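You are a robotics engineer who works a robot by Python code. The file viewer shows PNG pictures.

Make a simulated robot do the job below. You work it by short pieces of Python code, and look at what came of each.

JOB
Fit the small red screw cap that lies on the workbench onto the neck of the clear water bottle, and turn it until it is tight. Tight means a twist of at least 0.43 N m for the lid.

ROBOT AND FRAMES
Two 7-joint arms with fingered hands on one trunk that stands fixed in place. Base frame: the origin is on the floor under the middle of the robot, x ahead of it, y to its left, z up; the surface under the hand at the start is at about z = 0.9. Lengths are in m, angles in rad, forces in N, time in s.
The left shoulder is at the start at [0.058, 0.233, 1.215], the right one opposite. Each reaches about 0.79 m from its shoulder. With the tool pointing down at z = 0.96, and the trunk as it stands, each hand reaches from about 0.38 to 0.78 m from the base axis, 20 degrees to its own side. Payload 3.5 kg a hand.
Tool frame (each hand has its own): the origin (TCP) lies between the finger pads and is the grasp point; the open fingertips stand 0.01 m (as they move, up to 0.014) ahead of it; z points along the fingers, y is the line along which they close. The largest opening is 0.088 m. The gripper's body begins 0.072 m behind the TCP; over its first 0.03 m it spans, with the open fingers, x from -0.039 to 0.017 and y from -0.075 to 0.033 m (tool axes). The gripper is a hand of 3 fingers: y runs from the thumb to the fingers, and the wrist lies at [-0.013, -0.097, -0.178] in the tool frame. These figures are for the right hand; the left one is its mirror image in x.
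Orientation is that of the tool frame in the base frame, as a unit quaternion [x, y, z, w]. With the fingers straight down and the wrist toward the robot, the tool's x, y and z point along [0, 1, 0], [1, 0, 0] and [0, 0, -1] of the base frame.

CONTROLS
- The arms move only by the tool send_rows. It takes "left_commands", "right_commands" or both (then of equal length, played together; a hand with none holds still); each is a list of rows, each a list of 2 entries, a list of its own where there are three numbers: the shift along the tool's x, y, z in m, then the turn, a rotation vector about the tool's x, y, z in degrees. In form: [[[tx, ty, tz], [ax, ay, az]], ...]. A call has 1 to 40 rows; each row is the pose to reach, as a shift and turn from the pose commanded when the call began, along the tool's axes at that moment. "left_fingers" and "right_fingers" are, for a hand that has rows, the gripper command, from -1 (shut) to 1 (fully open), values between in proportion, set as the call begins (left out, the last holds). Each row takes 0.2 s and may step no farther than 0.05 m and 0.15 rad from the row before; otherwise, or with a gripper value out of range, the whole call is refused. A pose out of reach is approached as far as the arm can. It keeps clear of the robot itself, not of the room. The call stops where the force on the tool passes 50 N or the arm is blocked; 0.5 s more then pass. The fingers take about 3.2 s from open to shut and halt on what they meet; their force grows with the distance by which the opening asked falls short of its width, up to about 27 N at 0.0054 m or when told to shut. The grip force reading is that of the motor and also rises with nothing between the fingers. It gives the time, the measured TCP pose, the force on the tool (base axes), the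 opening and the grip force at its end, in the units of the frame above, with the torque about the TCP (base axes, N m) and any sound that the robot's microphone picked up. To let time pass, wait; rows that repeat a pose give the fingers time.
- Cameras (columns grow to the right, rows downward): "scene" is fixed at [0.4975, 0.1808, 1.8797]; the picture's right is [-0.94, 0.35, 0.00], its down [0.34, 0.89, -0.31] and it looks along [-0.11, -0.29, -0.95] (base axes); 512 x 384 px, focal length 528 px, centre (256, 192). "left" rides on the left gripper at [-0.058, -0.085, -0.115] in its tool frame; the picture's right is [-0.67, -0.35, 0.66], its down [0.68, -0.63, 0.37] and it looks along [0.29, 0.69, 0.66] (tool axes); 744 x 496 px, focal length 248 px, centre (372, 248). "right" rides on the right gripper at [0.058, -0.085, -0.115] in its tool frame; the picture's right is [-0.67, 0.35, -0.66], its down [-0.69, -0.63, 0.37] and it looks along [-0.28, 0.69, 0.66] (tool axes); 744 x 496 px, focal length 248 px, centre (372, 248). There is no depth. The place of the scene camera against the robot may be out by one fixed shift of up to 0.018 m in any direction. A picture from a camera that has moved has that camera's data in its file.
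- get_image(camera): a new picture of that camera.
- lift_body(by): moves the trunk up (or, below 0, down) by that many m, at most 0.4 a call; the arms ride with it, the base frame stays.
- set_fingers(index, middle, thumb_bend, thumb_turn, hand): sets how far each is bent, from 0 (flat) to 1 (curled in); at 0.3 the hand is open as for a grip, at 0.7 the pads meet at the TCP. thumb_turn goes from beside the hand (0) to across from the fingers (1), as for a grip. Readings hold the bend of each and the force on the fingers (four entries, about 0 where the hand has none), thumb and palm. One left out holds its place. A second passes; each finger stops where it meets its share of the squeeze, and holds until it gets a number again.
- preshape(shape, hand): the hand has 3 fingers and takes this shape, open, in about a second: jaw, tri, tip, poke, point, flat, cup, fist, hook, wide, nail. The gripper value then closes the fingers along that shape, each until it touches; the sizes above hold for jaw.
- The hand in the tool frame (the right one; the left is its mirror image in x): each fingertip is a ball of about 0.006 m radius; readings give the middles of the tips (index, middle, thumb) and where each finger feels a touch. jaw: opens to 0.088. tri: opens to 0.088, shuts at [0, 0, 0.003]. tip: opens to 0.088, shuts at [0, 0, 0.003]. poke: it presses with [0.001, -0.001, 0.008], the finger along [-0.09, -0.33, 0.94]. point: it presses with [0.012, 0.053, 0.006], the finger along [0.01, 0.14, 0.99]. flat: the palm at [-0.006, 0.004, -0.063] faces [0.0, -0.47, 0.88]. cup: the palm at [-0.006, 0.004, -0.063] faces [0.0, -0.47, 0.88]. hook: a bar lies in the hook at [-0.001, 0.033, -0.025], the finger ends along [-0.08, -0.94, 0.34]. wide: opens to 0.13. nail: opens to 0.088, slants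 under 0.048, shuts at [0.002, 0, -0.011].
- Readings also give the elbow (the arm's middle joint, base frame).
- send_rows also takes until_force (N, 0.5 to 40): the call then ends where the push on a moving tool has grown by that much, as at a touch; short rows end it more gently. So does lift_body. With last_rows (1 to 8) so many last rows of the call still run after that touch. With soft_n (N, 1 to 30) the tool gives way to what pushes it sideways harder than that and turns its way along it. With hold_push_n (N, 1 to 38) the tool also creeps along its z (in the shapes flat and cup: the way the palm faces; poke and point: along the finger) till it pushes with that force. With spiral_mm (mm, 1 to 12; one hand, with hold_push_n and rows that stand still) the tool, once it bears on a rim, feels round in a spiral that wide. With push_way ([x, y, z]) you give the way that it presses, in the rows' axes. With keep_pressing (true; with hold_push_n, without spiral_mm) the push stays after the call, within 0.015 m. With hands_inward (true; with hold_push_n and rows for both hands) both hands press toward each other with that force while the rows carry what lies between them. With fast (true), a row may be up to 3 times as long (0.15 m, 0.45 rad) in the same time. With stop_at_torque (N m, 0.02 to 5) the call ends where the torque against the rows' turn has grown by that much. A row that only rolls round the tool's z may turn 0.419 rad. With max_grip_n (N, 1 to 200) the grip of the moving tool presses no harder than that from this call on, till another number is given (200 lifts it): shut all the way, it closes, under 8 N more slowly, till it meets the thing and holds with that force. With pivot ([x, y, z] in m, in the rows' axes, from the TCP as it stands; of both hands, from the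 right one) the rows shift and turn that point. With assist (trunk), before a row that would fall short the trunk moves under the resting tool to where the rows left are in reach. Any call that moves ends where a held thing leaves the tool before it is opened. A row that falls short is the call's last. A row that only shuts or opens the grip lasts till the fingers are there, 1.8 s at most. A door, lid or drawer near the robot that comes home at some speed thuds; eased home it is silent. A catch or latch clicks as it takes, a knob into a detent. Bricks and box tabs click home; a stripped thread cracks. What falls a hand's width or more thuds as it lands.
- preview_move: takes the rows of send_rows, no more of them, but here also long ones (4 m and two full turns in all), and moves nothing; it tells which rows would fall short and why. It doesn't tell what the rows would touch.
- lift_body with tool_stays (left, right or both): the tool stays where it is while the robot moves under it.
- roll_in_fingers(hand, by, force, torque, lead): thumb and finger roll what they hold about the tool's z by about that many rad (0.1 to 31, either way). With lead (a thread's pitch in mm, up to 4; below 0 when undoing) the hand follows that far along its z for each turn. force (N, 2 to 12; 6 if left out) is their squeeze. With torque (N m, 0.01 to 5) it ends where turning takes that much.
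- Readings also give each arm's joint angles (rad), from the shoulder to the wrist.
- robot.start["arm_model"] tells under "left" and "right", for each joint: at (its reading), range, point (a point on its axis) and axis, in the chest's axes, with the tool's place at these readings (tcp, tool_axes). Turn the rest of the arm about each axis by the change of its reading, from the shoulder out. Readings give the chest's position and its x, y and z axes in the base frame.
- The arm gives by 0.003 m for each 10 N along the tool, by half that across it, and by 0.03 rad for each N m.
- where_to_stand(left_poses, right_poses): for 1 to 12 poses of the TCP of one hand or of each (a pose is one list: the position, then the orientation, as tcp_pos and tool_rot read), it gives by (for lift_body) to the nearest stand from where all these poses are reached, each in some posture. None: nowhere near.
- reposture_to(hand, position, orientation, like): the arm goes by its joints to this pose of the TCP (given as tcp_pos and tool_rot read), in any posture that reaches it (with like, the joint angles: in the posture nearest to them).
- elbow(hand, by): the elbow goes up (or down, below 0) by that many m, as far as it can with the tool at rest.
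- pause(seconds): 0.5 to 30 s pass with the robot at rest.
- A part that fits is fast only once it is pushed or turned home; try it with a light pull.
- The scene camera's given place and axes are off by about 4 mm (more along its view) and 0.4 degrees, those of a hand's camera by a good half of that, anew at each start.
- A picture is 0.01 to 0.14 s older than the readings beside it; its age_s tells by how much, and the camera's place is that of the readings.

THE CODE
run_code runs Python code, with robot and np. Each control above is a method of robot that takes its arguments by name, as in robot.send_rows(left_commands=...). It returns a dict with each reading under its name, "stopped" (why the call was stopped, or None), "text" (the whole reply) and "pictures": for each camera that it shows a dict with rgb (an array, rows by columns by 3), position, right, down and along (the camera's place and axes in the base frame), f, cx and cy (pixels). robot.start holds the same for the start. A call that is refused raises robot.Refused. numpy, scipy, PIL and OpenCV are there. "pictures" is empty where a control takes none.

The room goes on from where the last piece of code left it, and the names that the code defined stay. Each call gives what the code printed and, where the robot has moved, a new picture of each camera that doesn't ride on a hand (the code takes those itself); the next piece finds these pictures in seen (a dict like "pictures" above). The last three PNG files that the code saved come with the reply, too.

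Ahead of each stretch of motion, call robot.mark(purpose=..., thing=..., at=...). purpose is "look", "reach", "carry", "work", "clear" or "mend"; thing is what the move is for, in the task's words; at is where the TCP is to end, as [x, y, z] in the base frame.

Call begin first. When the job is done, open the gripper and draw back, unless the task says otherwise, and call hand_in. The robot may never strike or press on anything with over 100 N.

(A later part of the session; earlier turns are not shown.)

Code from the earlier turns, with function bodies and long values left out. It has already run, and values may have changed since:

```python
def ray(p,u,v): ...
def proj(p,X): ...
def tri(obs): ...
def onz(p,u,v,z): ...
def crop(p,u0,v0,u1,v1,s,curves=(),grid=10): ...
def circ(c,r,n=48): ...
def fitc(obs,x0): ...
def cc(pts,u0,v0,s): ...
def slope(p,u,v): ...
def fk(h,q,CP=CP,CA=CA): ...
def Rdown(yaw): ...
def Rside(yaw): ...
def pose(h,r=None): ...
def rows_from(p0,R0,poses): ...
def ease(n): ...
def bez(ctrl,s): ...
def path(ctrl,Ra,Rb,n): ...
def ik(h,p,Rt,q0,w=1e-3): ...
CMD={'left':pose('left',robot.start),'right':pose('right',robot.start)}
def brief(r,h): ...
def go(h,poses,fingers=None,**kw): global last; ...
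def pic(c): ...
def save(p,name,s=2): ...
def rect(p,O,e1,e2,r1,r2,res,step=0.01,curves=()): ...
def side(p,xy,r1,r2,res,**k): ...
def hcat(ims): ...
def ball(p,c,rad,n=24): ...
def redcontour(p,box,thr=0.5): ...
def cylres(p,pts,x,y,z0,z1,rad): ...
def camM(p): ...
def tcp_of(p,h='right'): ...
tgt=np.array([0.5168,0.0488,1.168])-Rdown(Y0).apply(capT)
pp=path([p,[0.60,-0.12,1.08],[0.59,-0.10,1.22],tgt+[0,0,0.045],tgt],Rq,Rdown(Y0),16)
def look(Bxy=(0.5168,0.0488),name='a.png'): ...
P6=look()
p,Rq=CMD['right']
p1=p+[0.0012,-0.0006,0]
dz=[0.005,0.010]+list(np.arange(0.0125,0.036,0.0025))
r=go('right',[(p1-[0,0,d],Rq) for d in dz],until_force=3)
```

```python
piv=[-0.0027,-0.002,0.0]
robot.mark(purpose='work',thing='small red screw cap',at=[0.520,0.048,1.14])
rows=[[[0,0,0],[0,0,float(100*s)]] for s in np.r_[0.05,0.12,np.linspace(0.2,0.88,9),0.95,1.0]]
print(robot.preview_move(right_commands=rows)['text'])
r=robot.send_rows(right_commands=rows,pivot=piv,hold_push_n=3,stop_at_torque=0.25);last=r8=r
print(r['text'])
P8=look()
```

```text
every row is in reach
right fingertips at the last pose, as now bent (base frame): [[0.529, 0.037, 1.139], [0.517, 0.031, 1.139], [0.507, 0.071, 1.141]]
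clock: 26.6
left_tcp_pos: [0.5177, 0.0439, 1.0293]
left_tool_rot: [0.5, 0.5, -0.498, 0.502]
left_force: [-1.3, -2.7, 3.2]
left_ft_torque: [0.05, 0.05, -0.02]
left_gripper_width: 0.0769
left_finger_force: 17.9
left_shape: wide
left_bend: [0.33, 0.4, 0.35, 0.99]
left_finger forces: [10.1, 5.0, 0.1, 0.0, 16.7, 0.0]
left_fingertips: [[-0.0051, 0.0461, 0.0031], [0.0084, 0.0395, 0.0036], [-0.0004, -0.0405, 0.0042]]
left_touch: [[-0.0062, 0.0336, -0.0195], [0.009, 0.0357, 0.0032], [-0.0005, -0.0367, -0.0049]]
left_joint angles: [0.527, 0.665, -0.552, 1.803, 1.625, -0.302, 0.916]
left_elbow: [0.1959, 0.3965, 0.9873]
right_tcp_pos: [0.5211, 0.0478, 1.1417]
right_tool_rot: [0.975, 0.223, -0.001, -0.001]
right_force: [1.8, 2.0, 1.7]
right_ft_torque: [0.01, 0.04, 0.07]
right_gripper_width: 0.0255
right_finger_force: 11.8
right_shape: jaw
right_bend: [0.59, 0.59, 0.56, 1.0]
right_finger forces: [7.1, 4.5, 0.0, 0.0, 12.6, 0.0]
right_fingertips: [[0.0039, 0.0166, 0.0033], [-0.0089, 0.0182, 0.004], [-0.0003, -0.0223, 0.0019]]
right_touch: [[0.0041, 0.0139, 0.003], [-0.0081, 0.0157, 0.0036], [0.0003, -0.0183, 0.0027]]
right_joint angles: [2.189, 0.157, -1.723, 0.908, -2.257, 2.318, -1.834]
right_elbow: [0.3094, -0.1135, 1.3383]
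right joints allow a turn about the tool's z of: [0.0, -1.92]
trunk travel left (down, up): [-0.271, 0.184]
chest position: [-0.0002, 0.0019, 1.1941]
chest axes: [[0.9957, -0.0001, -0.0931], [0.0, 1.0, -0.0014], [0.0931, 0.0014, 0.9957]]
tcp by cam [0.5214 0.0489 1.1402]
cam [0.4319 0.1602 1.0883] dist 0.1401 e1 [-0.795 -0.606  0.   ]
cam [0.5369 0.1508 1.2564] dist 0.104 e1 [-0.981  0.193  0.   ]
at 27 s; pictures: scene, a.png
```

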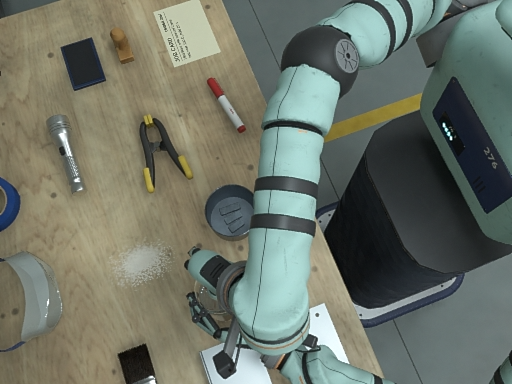

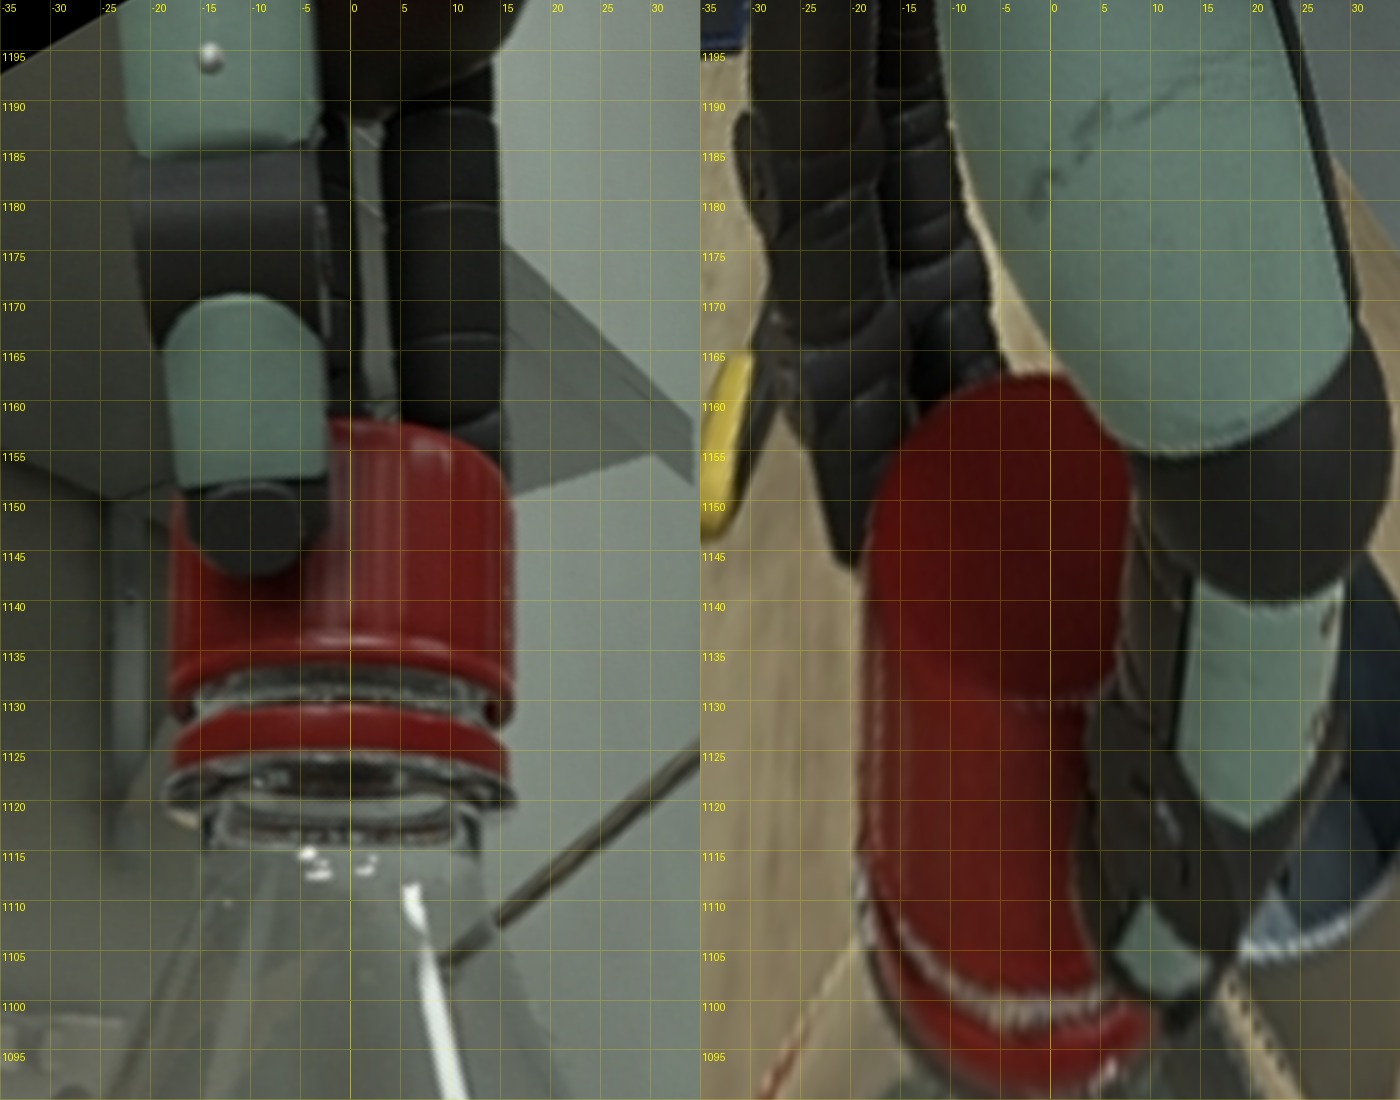

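```python
def windback(deg=100,shift=(0,0,0)):
    rows=[[[0,0,0],[0,0,0]]]+[[[float(s*x) for x in shift],[0,0,float(-deg*s)]] for s in [0.09,0.24,0.42,0.6,0.77,0.91,1.0]]
    r=robot.send_rows(right_commands=rows,right_fingers=0.0,pivot=piv);brief(r,'right');return r
def stroke(deg=100,grip=16,tq=0.25,push=3):
    r=robot.send_rows(right_commands=[[[0,0,0],[0,0,0]]],right_fingers=-1,max_grip_n=grip);brief(r,'right');print(r['right_fingertips'])
    if r['stopped'] or not 0.02<r['right_gripper_width']<0.034: return r
    rows=[[[0,0,0],[0,0,float(deg*s)]] for s in np.r_[0.05,0.12,np.linspace(0.2,0.88,9),0.95,1.0]]
    r=robot.send_rows(right_commands=rows,pivot=piv,hold_push_n=push,stop_at_torque=tq);brief(r,'right');brief(r,'left');return r
def yaw(r): return (pose('right',r)[1]*Rdown(0).inv()).as_rotvec(degrees=True)
robot.mark(purpose='work',thing='small red screw cap',at=[0.521,0.049,1.14])
r=windback(100,(0.0005,-0.0004,0));print(yaw(r))
if not r['stopped']:
    r=stroke();print(yaw(r))
last=r9=r
P9=look()
```

```text
t 29.4 stop None right pos [0.5167 0.0526 1.1409] F [0.8, -0.1, -0.5] T [-0.02, -0.01, 0.0] w 0.0439 gf 0.0 [0.0, 0.1, 0.1, 0.0, 0.1, 0.0]
[-0.41188252 -0.0823765  35.99853252]
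t 30.9 stop None right pos [0.5168 0.0528 1.1405] F [-0.3, 0.8, 0.2] T [0.05, -0.02, -0.01] w 0.0259 gf 16.1 [9.1, 6.3, 0.0, 0.0, 15.2, 0.1]
[[0.0059, 0.0174, 0.0033], [-0.0089, 0.0183, 0.0033], [0.0005, -0.0215, 0.0021]]
t 34.0 stop None right pos [0.5217 0.0492 1.1391] F [0.5, 2.0, 3.5] T [0.04, -0.03, 0.03] w 0.0252 gf 15.6 [9.0, 5.8, 0.1, 0.1, 16.4, 0.0]
t 34.0 stop None left pos [0.5177 0.0446 1.0306] F [0.0, -1.6, 1.6] T [0.01, 0.06, 0.0] w 0.0773 gf 17.7 [10.3, 4.8, 0.1, 0.0, 15.7, 0.1]
[  0.17085433   0.         -63.98494586]
tcp by cam [0.5227 0.0493 1.1372]
cam [0.4324 0.1606 1.0885] dist 0.1401 e1 [-0.798 -0.603  0.   ]
cam [0.5375 0.1511 1.2536] dist 0.1044 e1 [-0.98   0.198  0.   ]
at 34 s; pictures: scene, a.png
```

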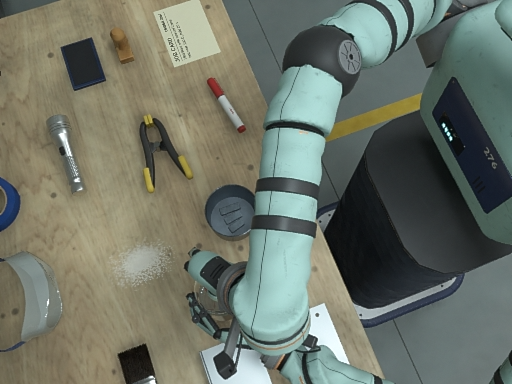

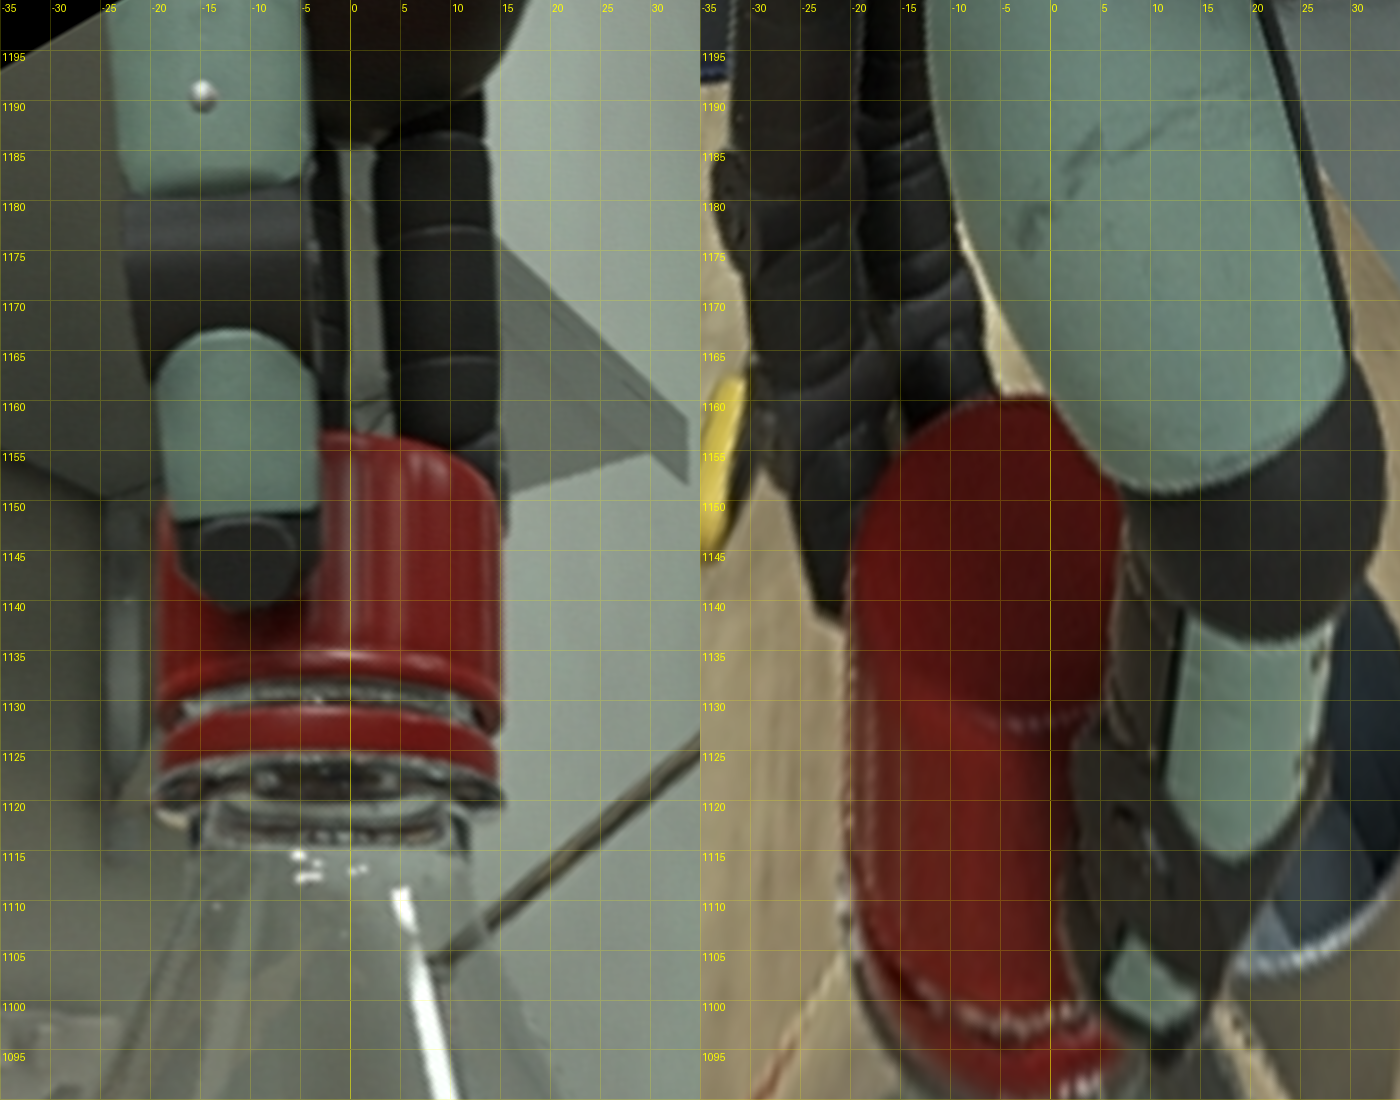

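```python
robot.mark(purpose='work',thing='small red screw cap',at=[0.521,0.049,1.138])
r=windback(100,(0,0,-0.002));print(yaw(r))
if not r['stopped']:
    r=stroke(grip=22,push=2);print(yaw(r))
last=r10=r
print(r['text'])
P10=look()
```

```text
t 37.0 stop None right pos [0.5174 0.0534 1.1412] F [-0.3, 0.5, 0.2] T [0.0, -0.02, 0.01] w 0.043 gf 0.2 [0.0, 0.0, 0.0, 0.1, 0.0, 0.0]
[-0.08237684  0.08237684 35.99867843]
t 38.5 stop None right pos [0.5171 0.0537 1.1414] F [-0.4, 0.7, -0.3] T [0.01, -0.02, 0.02] w 0.0254 gf 15.8 [8.7, 6.0, 0.0, 0.0, 14.5, 0.0]
[[0.0049, 0.0181, 0.003], [-0.0088, 0.02, 0.0045], [0.0011, -0.0206, 0.0024]]
t 41.5 stop stopped in row 11 (right hand): the torque grew by the amount asked; the commanded pose is now the measured one right pos [0.5203 0.0512 1.1402] F [-0.4, 0.1, 1.5] T [-0.05, -0.04, 0.31] w 0.023 gf 21.9 [12.8, 9.5, 0.0, 0.0, 19.3, 0.1]
t 41.5 stop stopped in row 11 (right hand): the torque grew by the amount asked; the commanded pose is now the measured one left pos [0.5166 0.0438 1.0306] F [1.9, -1.4, -0.1] T [-0.05, 0.04, -0.24] w 0.0776 gf 18.2 [10.9, 5.8, 0.1, 0.1, 15.1, 0.1]
[ -0.24792583   0.08264194 -39.58549057]
clock: 41.5
left_tcp_pos: [0.5166, 0.0438, 1.0306]
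left_tool_rot: [-0.503, -0.496, 0.504, -0.497]
left_force: [1.9, -1.4, -0.1]
left_ft_torque: [-0.05, 0.04, -0.24]
left_gripper_width: 0.0776
left_finger_force: 18.2
left_shape: wide
left_bend: [0.33, 0.39, 0.35, 1.0]
left_finger forces: [10.9, 5.8, 0.1, 0.1, 15.1, 0.1]
left_fingertips: [[-0.0051, 0.0461, 0.0031], [0.0092, 0.0387, 0.0055], [0.0003, -0.0399, 0.0039]]
left_touch: [[-0.0061, 0.0347, -0.0204], [0.0086, 0.0359, 0.0043], [0.0009, -0.0354, -0.0056]]
left_joint angles: [0.531, 0.661, -0.548, 1.798, 1.674, -0.321, 0.885]
left_elbow: [0.1937, 0.3965, 0.9822]
right_tcp_pos: [0.5203, 0.0512, 1.1402]
right_tool_rot: [0.905, 0.426, -0.002, 0.001]
right_force: [-0.4, 0.1, 1.5]
right_ft_torque: [-0.05, -0.04, 0.31]
right_gripper_width: 0.023
right_finger_force: 21.9
right_shape: jaw
right_bend: [0.63, 0.57, 0.6, 1.0]
right_finger forces: [12.8, 9.5, 0.0, 0.0, 19.3, 0.1]
right_fingertips: [[0.0064, 0.0151, 0.0013], [-0.0082, 0.02, 0.0022], [-0.0021, -0.0198, 0.0019]]
right_touch: [[0.0038, 0.013, 0.0026], [-0.0087, 0.0172, 0.0028], [-0.0029, -0.0162, 0.0025]]
right_joint angles: [2.183, 0.312, -1.669, 1.216, -2.211, 2.0, -1.847]
right_elbow: [0.3167, -0.1549, 1.3536]
right joints allow a turn about the tool's z of: [0.349, -1.396]
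trunk travel left (down, up): [-0.272, 0.183]
chest position: [0.001, 0.0009, 1.1968]
chest axes: [[0.9957, 0.0, -0.0928], [-0.0001, 1.0, -0.0011], [0.0928, 0.0011, 0.9957]]
stopped in row 11 (right hand): the torque grew by the amount asked; the commanded pose is now the measured one
tcp by cam [0.5221 0.0505 1.139 ]
cam [0.4318 0.1598 1.0899] dist 0.1398 e1 [-0.794 -0.608  0.   ]
cam [0.4937 0.1502 1.2546] dist 0.104 e1 [-0.975 -0.222  0.   ]
at 41 s; pictures: scene, a.png
```

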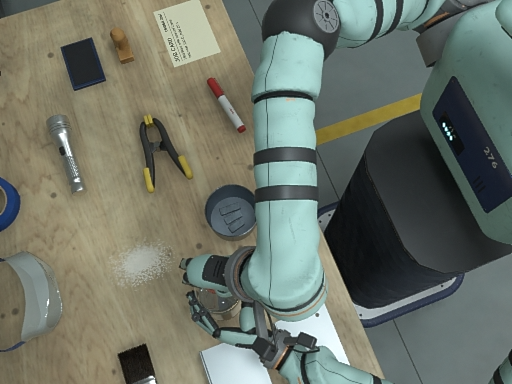

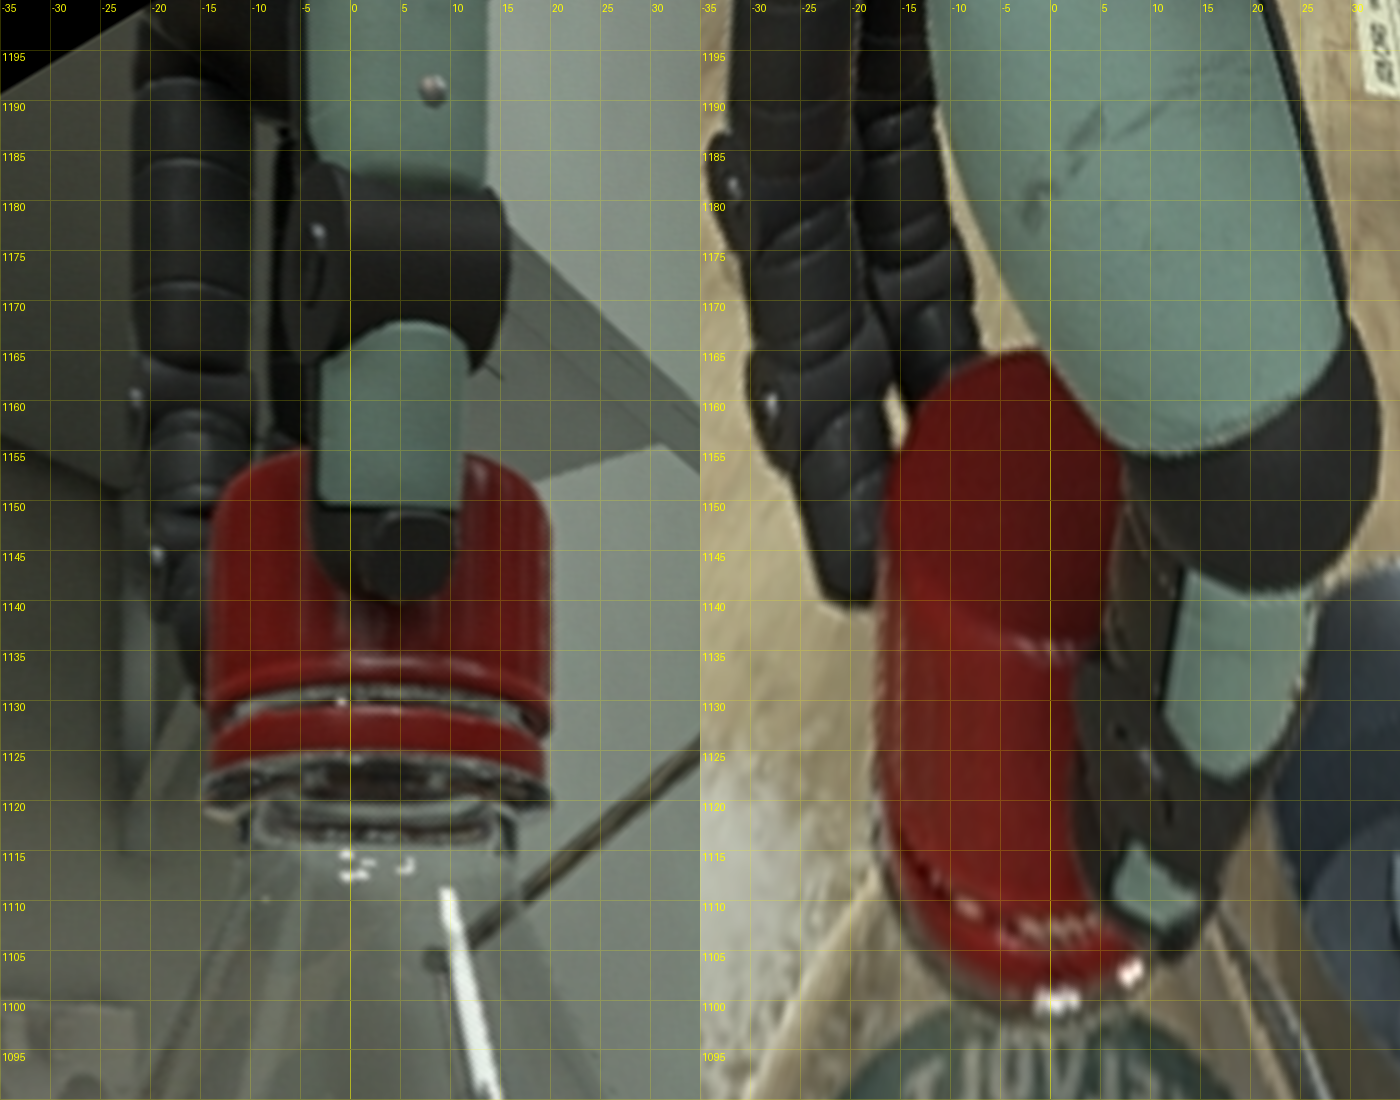

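```python
robot.mark(purpose='work',thing='small red screw cap',at=[0.521,0.050,1.139])
n=14
rows=[[[0,0,0],[0,0,1.6*(i+1)]] for i in range(n)]
r=robot.send_rows(left_commands=[[[0,0,0],[0,0,0]]],right_commands=[[[0,0,0],[0,0,0]]],left_fingers=-1,right_fingers=-1,max_grip_n=26)
brief(r,'right');brief(r,'left');print(r['right_fingertips'],r['left_fingertips'])
t0=0.5*(r['right_ft_torque'][2]-r['left_ft_torque'][2])
if not r['stopped'] and r['right_gripper_width']>0.02:
    r=robot.send_rows(right_commands=rows,pivot=[-0.005,-0.001,0],stop_at_torque=float(np.clip(0.55-t0,0.15,0.4)))
last=r11=r
print(r['text'])
P11=look()
hcat([crop(P9['left'],200,100,600,470,2,grid=0),crop(P11['left'],200,100,600,470,2,grid=0)]).save('b.png')
```

```text
t 42.1 stop None right pos [0.5202 0.0514 1.1404] F [-1.0, -0.3, 2.5] T [-0.05, -0.04, 0.33] w 0.0221 gf 26.5 [13.5, 10.1, 0.1, 0.0, 20.8, 0.0]
t 42.1 stop None left pos [0.5165 0.0439 1.0308] F [2.3, -0.7, -0.3] T [-0.07, 0.07, -0.3] w 0.077 gf 25.4 [19.6, 7.1, 0.1, 0.0, 24.0, 0.0]
[[0.0062, 0.0143, 0.0032], [-0.01, 0.0198, 0.0029], [-0.0009, -0.0195, 0.0019]] [[-0.0053, 0.0457, 0.0041], [0.0102, 0.0381, 0.0051], [0.0011, -0.0393, 0.0038]]
clock: 44.1
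left_tcp_pos: [0.5155, 0.0429, 1.0303]
left_tool_rot: [0.505, 0.492, -0.497, 0.506]
left_force: [-3.4, 1.5, -1.5]
left_ft_torque: [-0.11, -0.32, -0.04]
left_gripper_width: 0.0762
left_finger_force: 25.6
left_shape: wide
left_bend: [0.34, 0.41, 0.34, 1.0]
left_finger forces: [18.2, 6.5, 0.1, 0.0, 27.1, 0.1]
left_fingertips: [[-0.0046, 0.0428, 0.0043], [0.0091, 0.0369, 0.0055], [0.0027, -0.0417, 0.0044]]
left_touch: [[-0.0058, 0.0321, -0.0166], [0.0085, 0.0341, 0.0041], [0.0009, -0.0371, -0.0066]]
left_joint angles: [0.511, 0.651, -0.534, 1.806, 1.686, -0.316, 0.836]
left_elbow: [0.1922, 0.3974, 0.9803]
right_tcp_pos: [0.5245, 0.0469, 1.1412]
right_tool_rot: [0.935, 0.356, -0.001, 0.001]
right_force: [2.7, -0.9, 2.7]
right_ft_torque: [-0.02, 0.0, 0.01]
right_gripper_width: 0.0061
right_finger_force: 3.1
right_shape: jaw
right_bend: [0.71, 0.7, 0.75, 0.96]
right_finger forces: [0.1, 2.6, 0.1, 0.1, 0.0, 0.0]
right_fingertips: [[0.0029, 0.0035, 0.0021], [-0.0085, 0.0072, 0.0032], [0.0101, 0.0014, -0.0038]]
right_touch: [-, [-0.0091, 0.0035, 0.0031], -]
right_joint angles: [2.199, 0.264, -1.71, 1.117, -2.19, 2.082, -1.82]
right_elbow: [0.3168, -0.1438, 1.3527]
right joints allow a turn about the tool's z of: [0.175, -1.571]
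trunk travel left (down, up): [-0.272, 0.183]
chest position: [0.0009, 0.0019, 1.1955]
chest axes: [[0.9956, -0.0002, -0.0934], [0.0001, 1.0, -0.0012], [0.0934, 0.0012, 0.9956]]
stopped in row 6 (right hand): the held thing left the tool; the commanded pose is now the measured one
tcp by cam [0.5251 0.0476 1.1393]
cam [0.4282 0.1601 1.0892] dist 0.1423 e1 [-0.782 -0.623  0.   ]
cam [0.5121 0.1505 1.2548] dist 0.1018 e1 [-0.999 -0.046  0.   ]
at 44 s; pictures: scene, a.png, b.png
```

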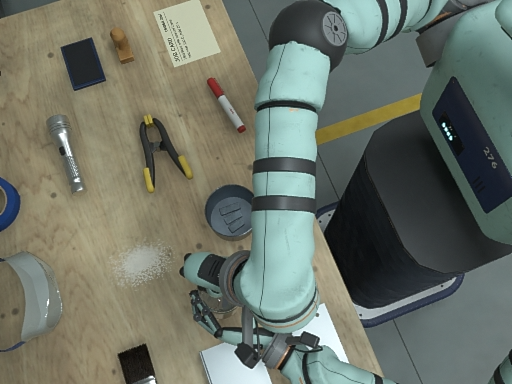

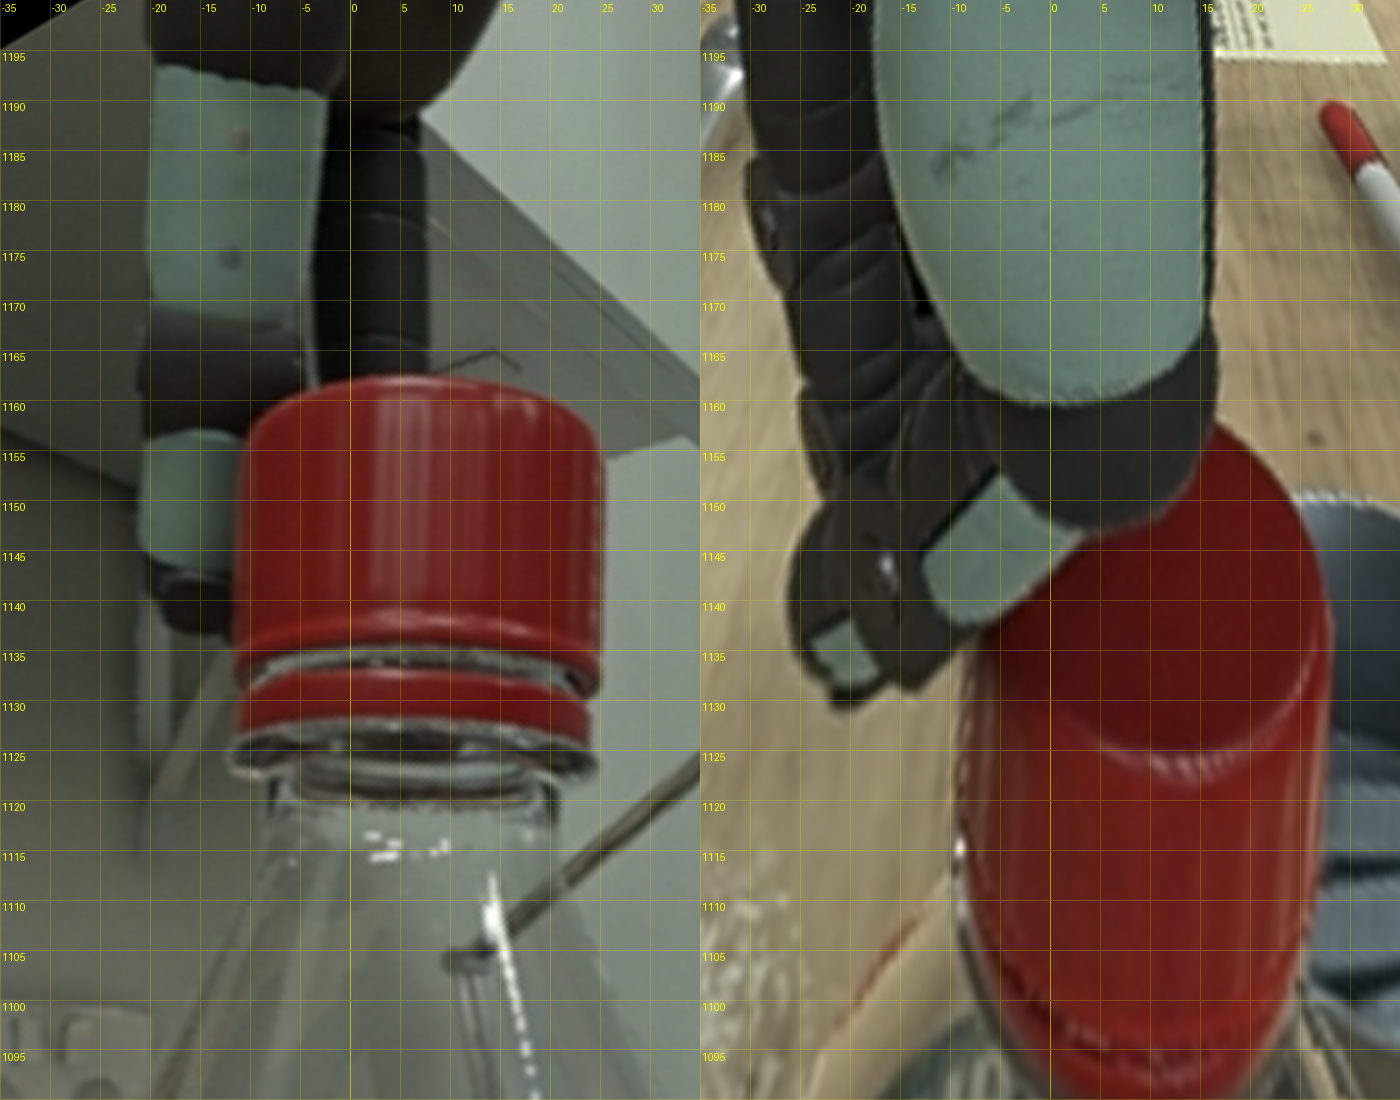

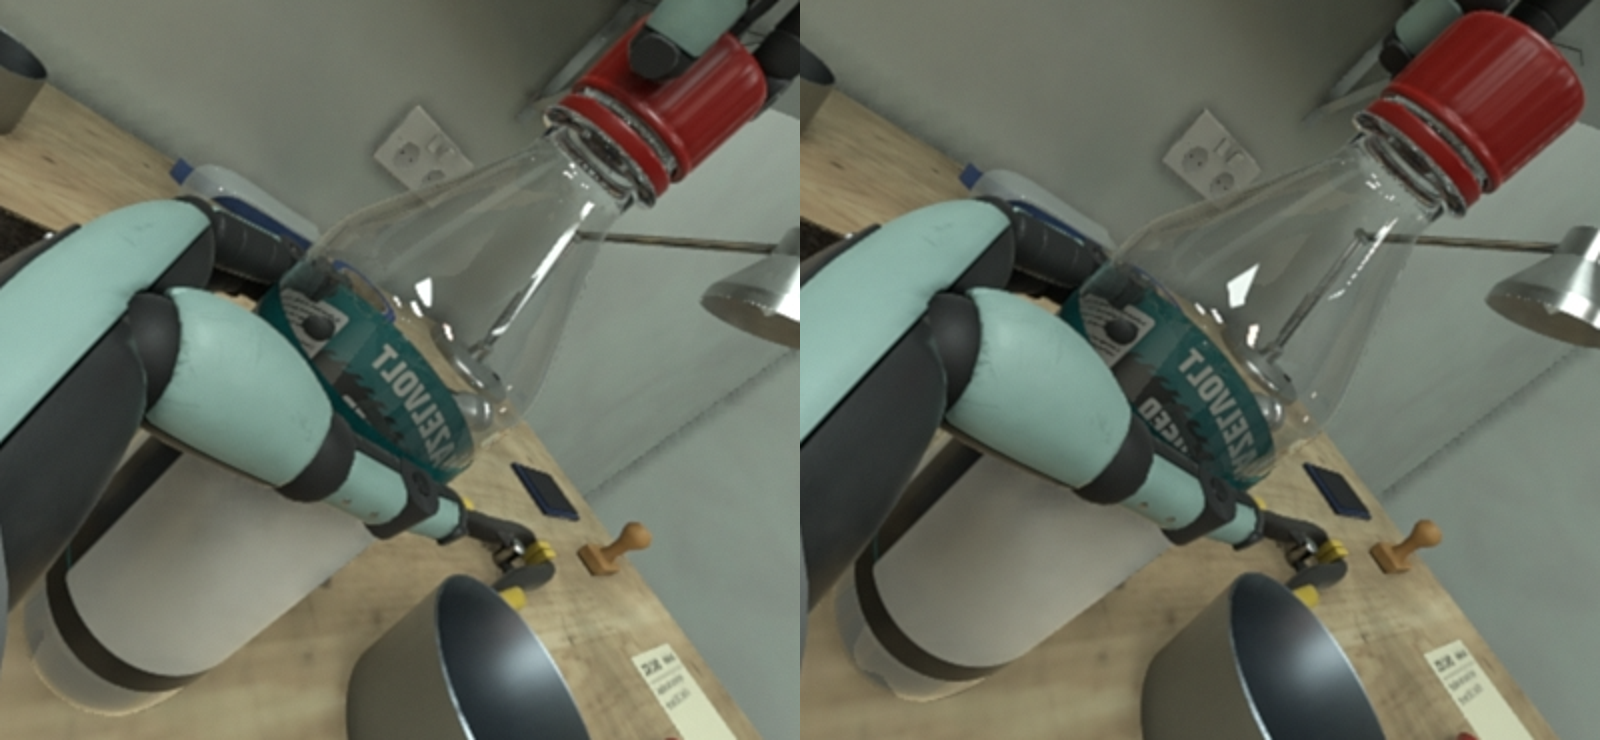

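```python
CMD['right']=pose('right',r11)
p,Rq=CMD['right']
robot.mark(purpose='mend',thing='small red screw cap',at=[0.518,0.048,1.163])
r=go('right',path([p,p+[0.003,-0.002,0.012],p+[0.002,-0.001,0.023]],Rq,Rdown(-46),4))
p,Rq=CMD['right']
r=go('right',path([p,[0.518,0.048,1.163]],Rq,Rdown(-22),6),fingers=0.15)
r12=r;print(r['text'])
P12=look()
hcat([side(P12['left'],(0.5168,0.0488),(-0.06,0.06),(0.85,1.18),0.0003),side(P12['right'],(0.5168,0.0488),(-0.06,0.06),(0.85,1.18),0.0003),side(P9['left'],(0.5168,0.0488),(-0.06,0.06),(0.85,1.18),0.0003)]).save('b.png')
save(P12['right'],'right.png')
```

```text
t 45.7 stop stopped in row 4 (right hand): the held thing left the tool; the commanded pose is now the measured one right pos [0.5254 0.0485 1.1613] F [-0.7, 0.7, -0.7] T [0.0, -0.02, -0.01] w 0.0 gf 26.1 [0.1, 0.0, 0.1, 0.0, 0.0, 0.1]
t 47.4 stop None right pos [0.5184 0.0481 1.1619] F [0.2, -0.1, 0.2] T [0.02, -0.01, 0.01] w 0.0522 gf 0.1 [0.0, 0.1, 0.1, 0.0, 0.1, 0.0]
clock: 47.4
left_tcp_pos: [0.5148, 0.0447, 1.0304]
left_tool_rot: [0.502, 0.494, -0.501, 0.503]
left_force: [0.1, 0.2, -2.1]
left_ft_torque: [-0.04, 0.1, 0.0]
left_gripper_width: 0.0766
left_finger_force: 26.1
left_shape: wide
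left_bend: [0.34, 0.41, 0.34, 0.99]
left_finger forces: [18.6, 7.0, 0.0, 0.0, 25.8, 0.0]
left_fingertips: [[-0.0053, 0.0438, 0.0039], [0.0101, 0.0379, 0.005], [0.0011, -0.0401, 0.0041]]
left_touch: [[-0.0058, 0.0327, -0.0178], [0.0103, 0.034, 0.0037], [-0.0001, -0.0362, -0.0048]]
left_joint angles: [0.517, 0.658, -0.541, 1.806, 1.672, -0.312, 0.866]
left_elbow: [0.1932, 0.3971, 0.9788]
right_tcp_pos: [0.5184, 0.0481, 1.1619]
right_tool_rot: [0.828, 0.561, -0.001, 0.0]
right_force: [0.2, -0.1, 0.2]
right_ft_torque: [0.02, -0.01, 0.01]
right_gripper_width: 0.0522
right_finger_force: 0.1
right_shape: jaw
right_bend: [0.46, 0.47, 0.47, 0.99]
right_finger forces: [0.0, 0.1, 0.1, 0.0, 0.1, 0.0]
right_fingertips: [[0.0046, 0.0318, 0.0034], [-0.0094, 0.0304, 0.0026], [-0.0003, -0.0319, 0.0016]]
right_joint angles: [2.189, 0.454, -1.609, 1.391, -2.192, 1.819, -1.97]
right_elbow: [0.3158, -0.1991, 1.3696]
right joints allow a turn about the tool's z of: [0.698, -1.222]
trunk travel left (down, up): [-0.272, 0.183]
chest position: [0.0007, 0.0016, 1.1969]
chest axes: [[0.9957, -0.0001, -0.0928], [0.0, 1.0, -0.0009], [0.0928, 0.0009, 0.9957]]
tcp by cam [0.5175 0.0477 1.1607]
cam [0.4288 0.1599 1.0879] dist 0.1417 e1 [-0.784 -0.621  0.   ]
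cam [0.4602 0.1331 1.277 ] dist 0.1015 e1 [-0.83  -0.557  0.   ]
cam [0.4288 0.1599 1.0879] dist 0.1417 e1 [-0.784 -0.621  0.   ]
cam [0.4602 0.1331 1.277 ] dist 0.1015 e1 [-0.83  -0.557  0.   ]
cam [0.4324 0.1606 1.0885] dist 0.1401 e1 [-0.798 -0.603  0.   ]
at 47 s; pictures: scene, a.png, b.png, right.png
```

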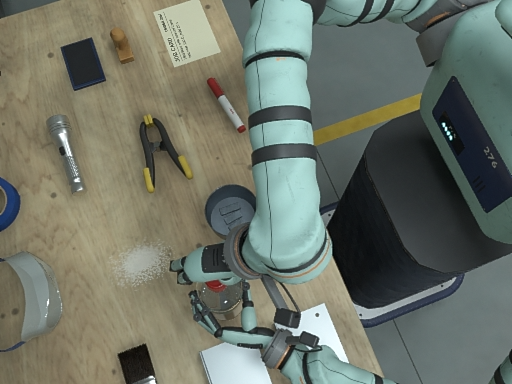

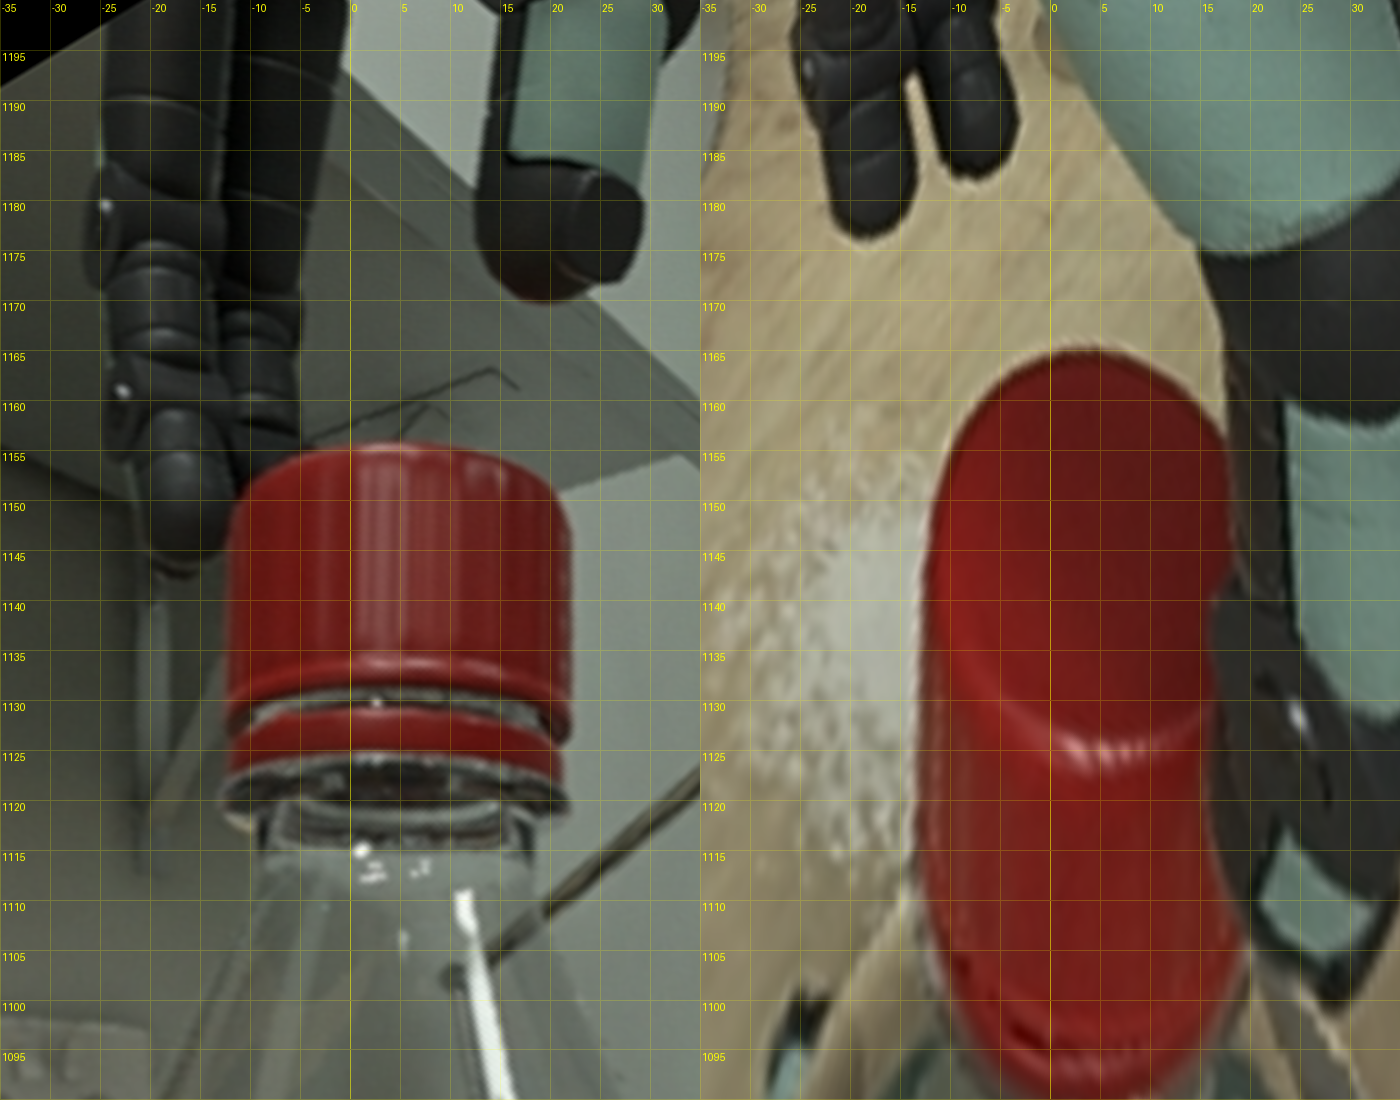

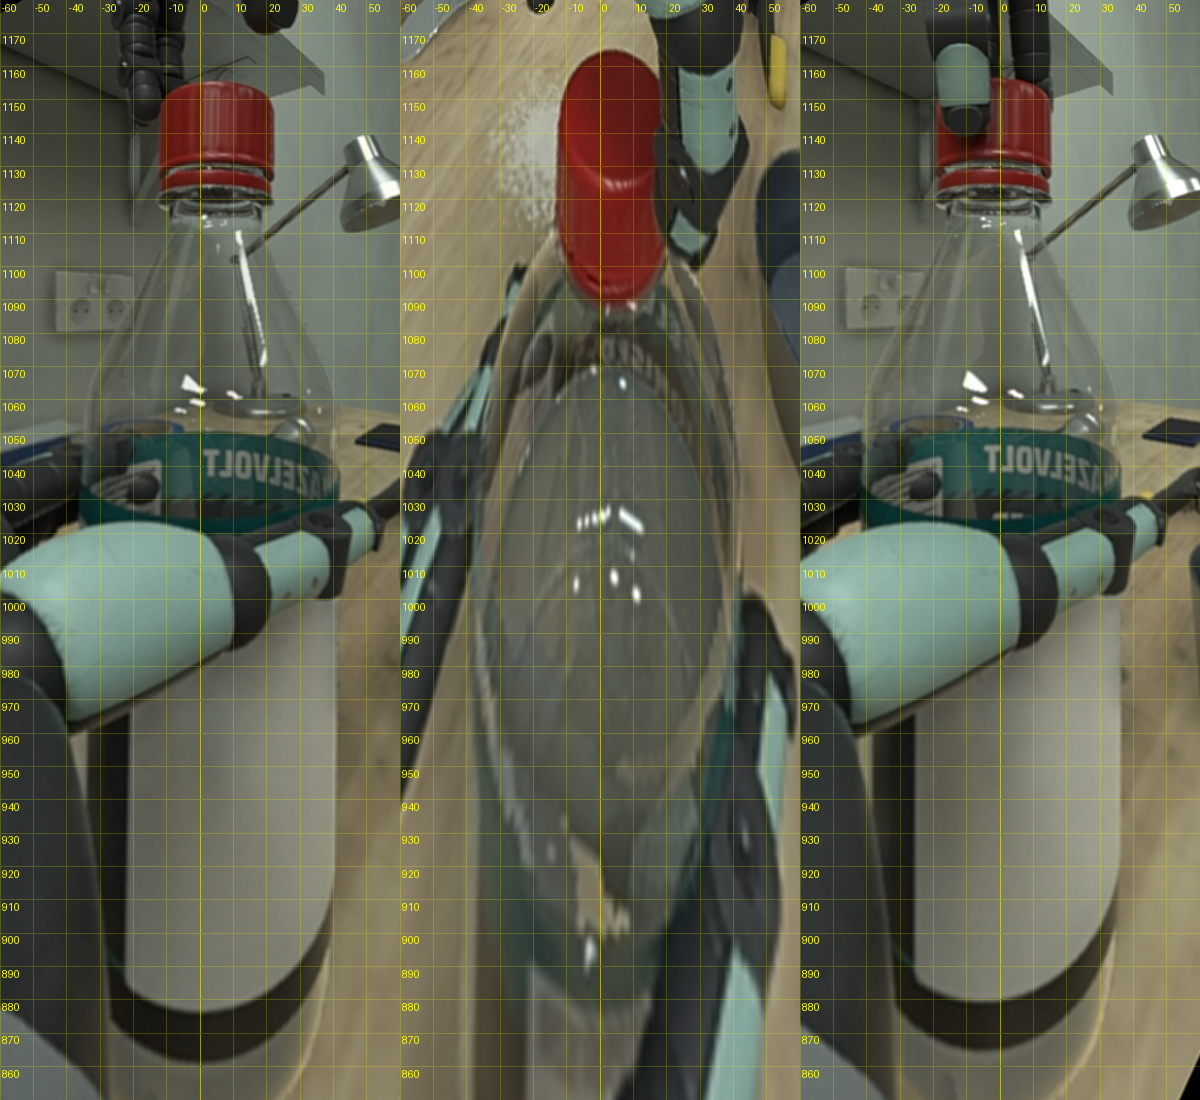

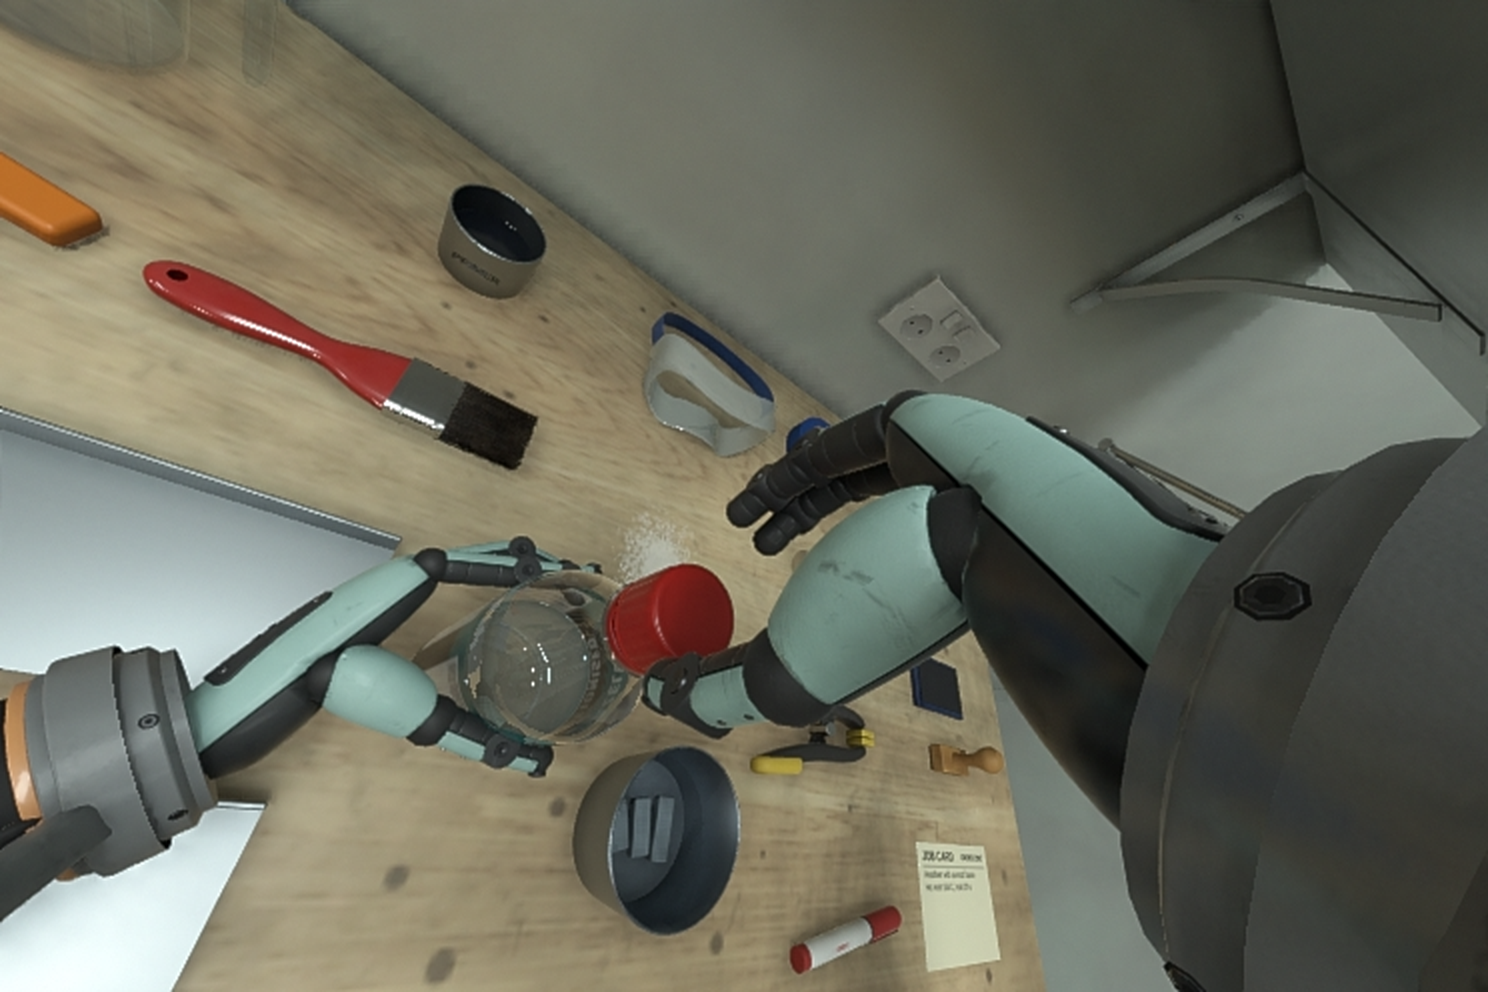

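```python
p,Rq=CMD['right']
t=p+[-0.0037,-0.0033,-0.0225]
robot.mark(purpose='mend',thing='small red screw cap',at=[float(x) for x in t])
r=go('right',path([p,t+[0,0,0.012],t],Rq,Rq,5),until_force=4);r13=r
print(r['right_fingertips'])
P13=look((0.5145,0.045))
crop(P13['scene'],165,250,265,330,10).save('b.png')
hcat([crop(pp['right'],310,240,410,360,5) for pp in [P8,P10,P13]]).save('c.png')
```

```text
t 48.8 stop None right pos [0.5149 0.0445 1.1399] F [0.4, 0.7, 0.0] T [0.03, 0.01, 0.0] w 0.0503 gf 0.0 [0.1, 0.0, 0.1, 0.0, 0.0, 0.0]
[[0.0053, 0.0309, 0.0029], [-0.0094, 0.0304, 0.0026], [-0.0004, -0.0317, 0.0029]]
tcp by cam [0.5153 0.0458 1.1392]
cam [0.4288 0.16   1.0878] dist 0.1434 e1 [-0.802 -0.598  0.   ]
cam [0.458  0.1315 1.2553] dist 0.1033 e1 [-0.837 -0.547  0.   ]
at 49 s; pictures: scene, a.png, b.png, c.png
```

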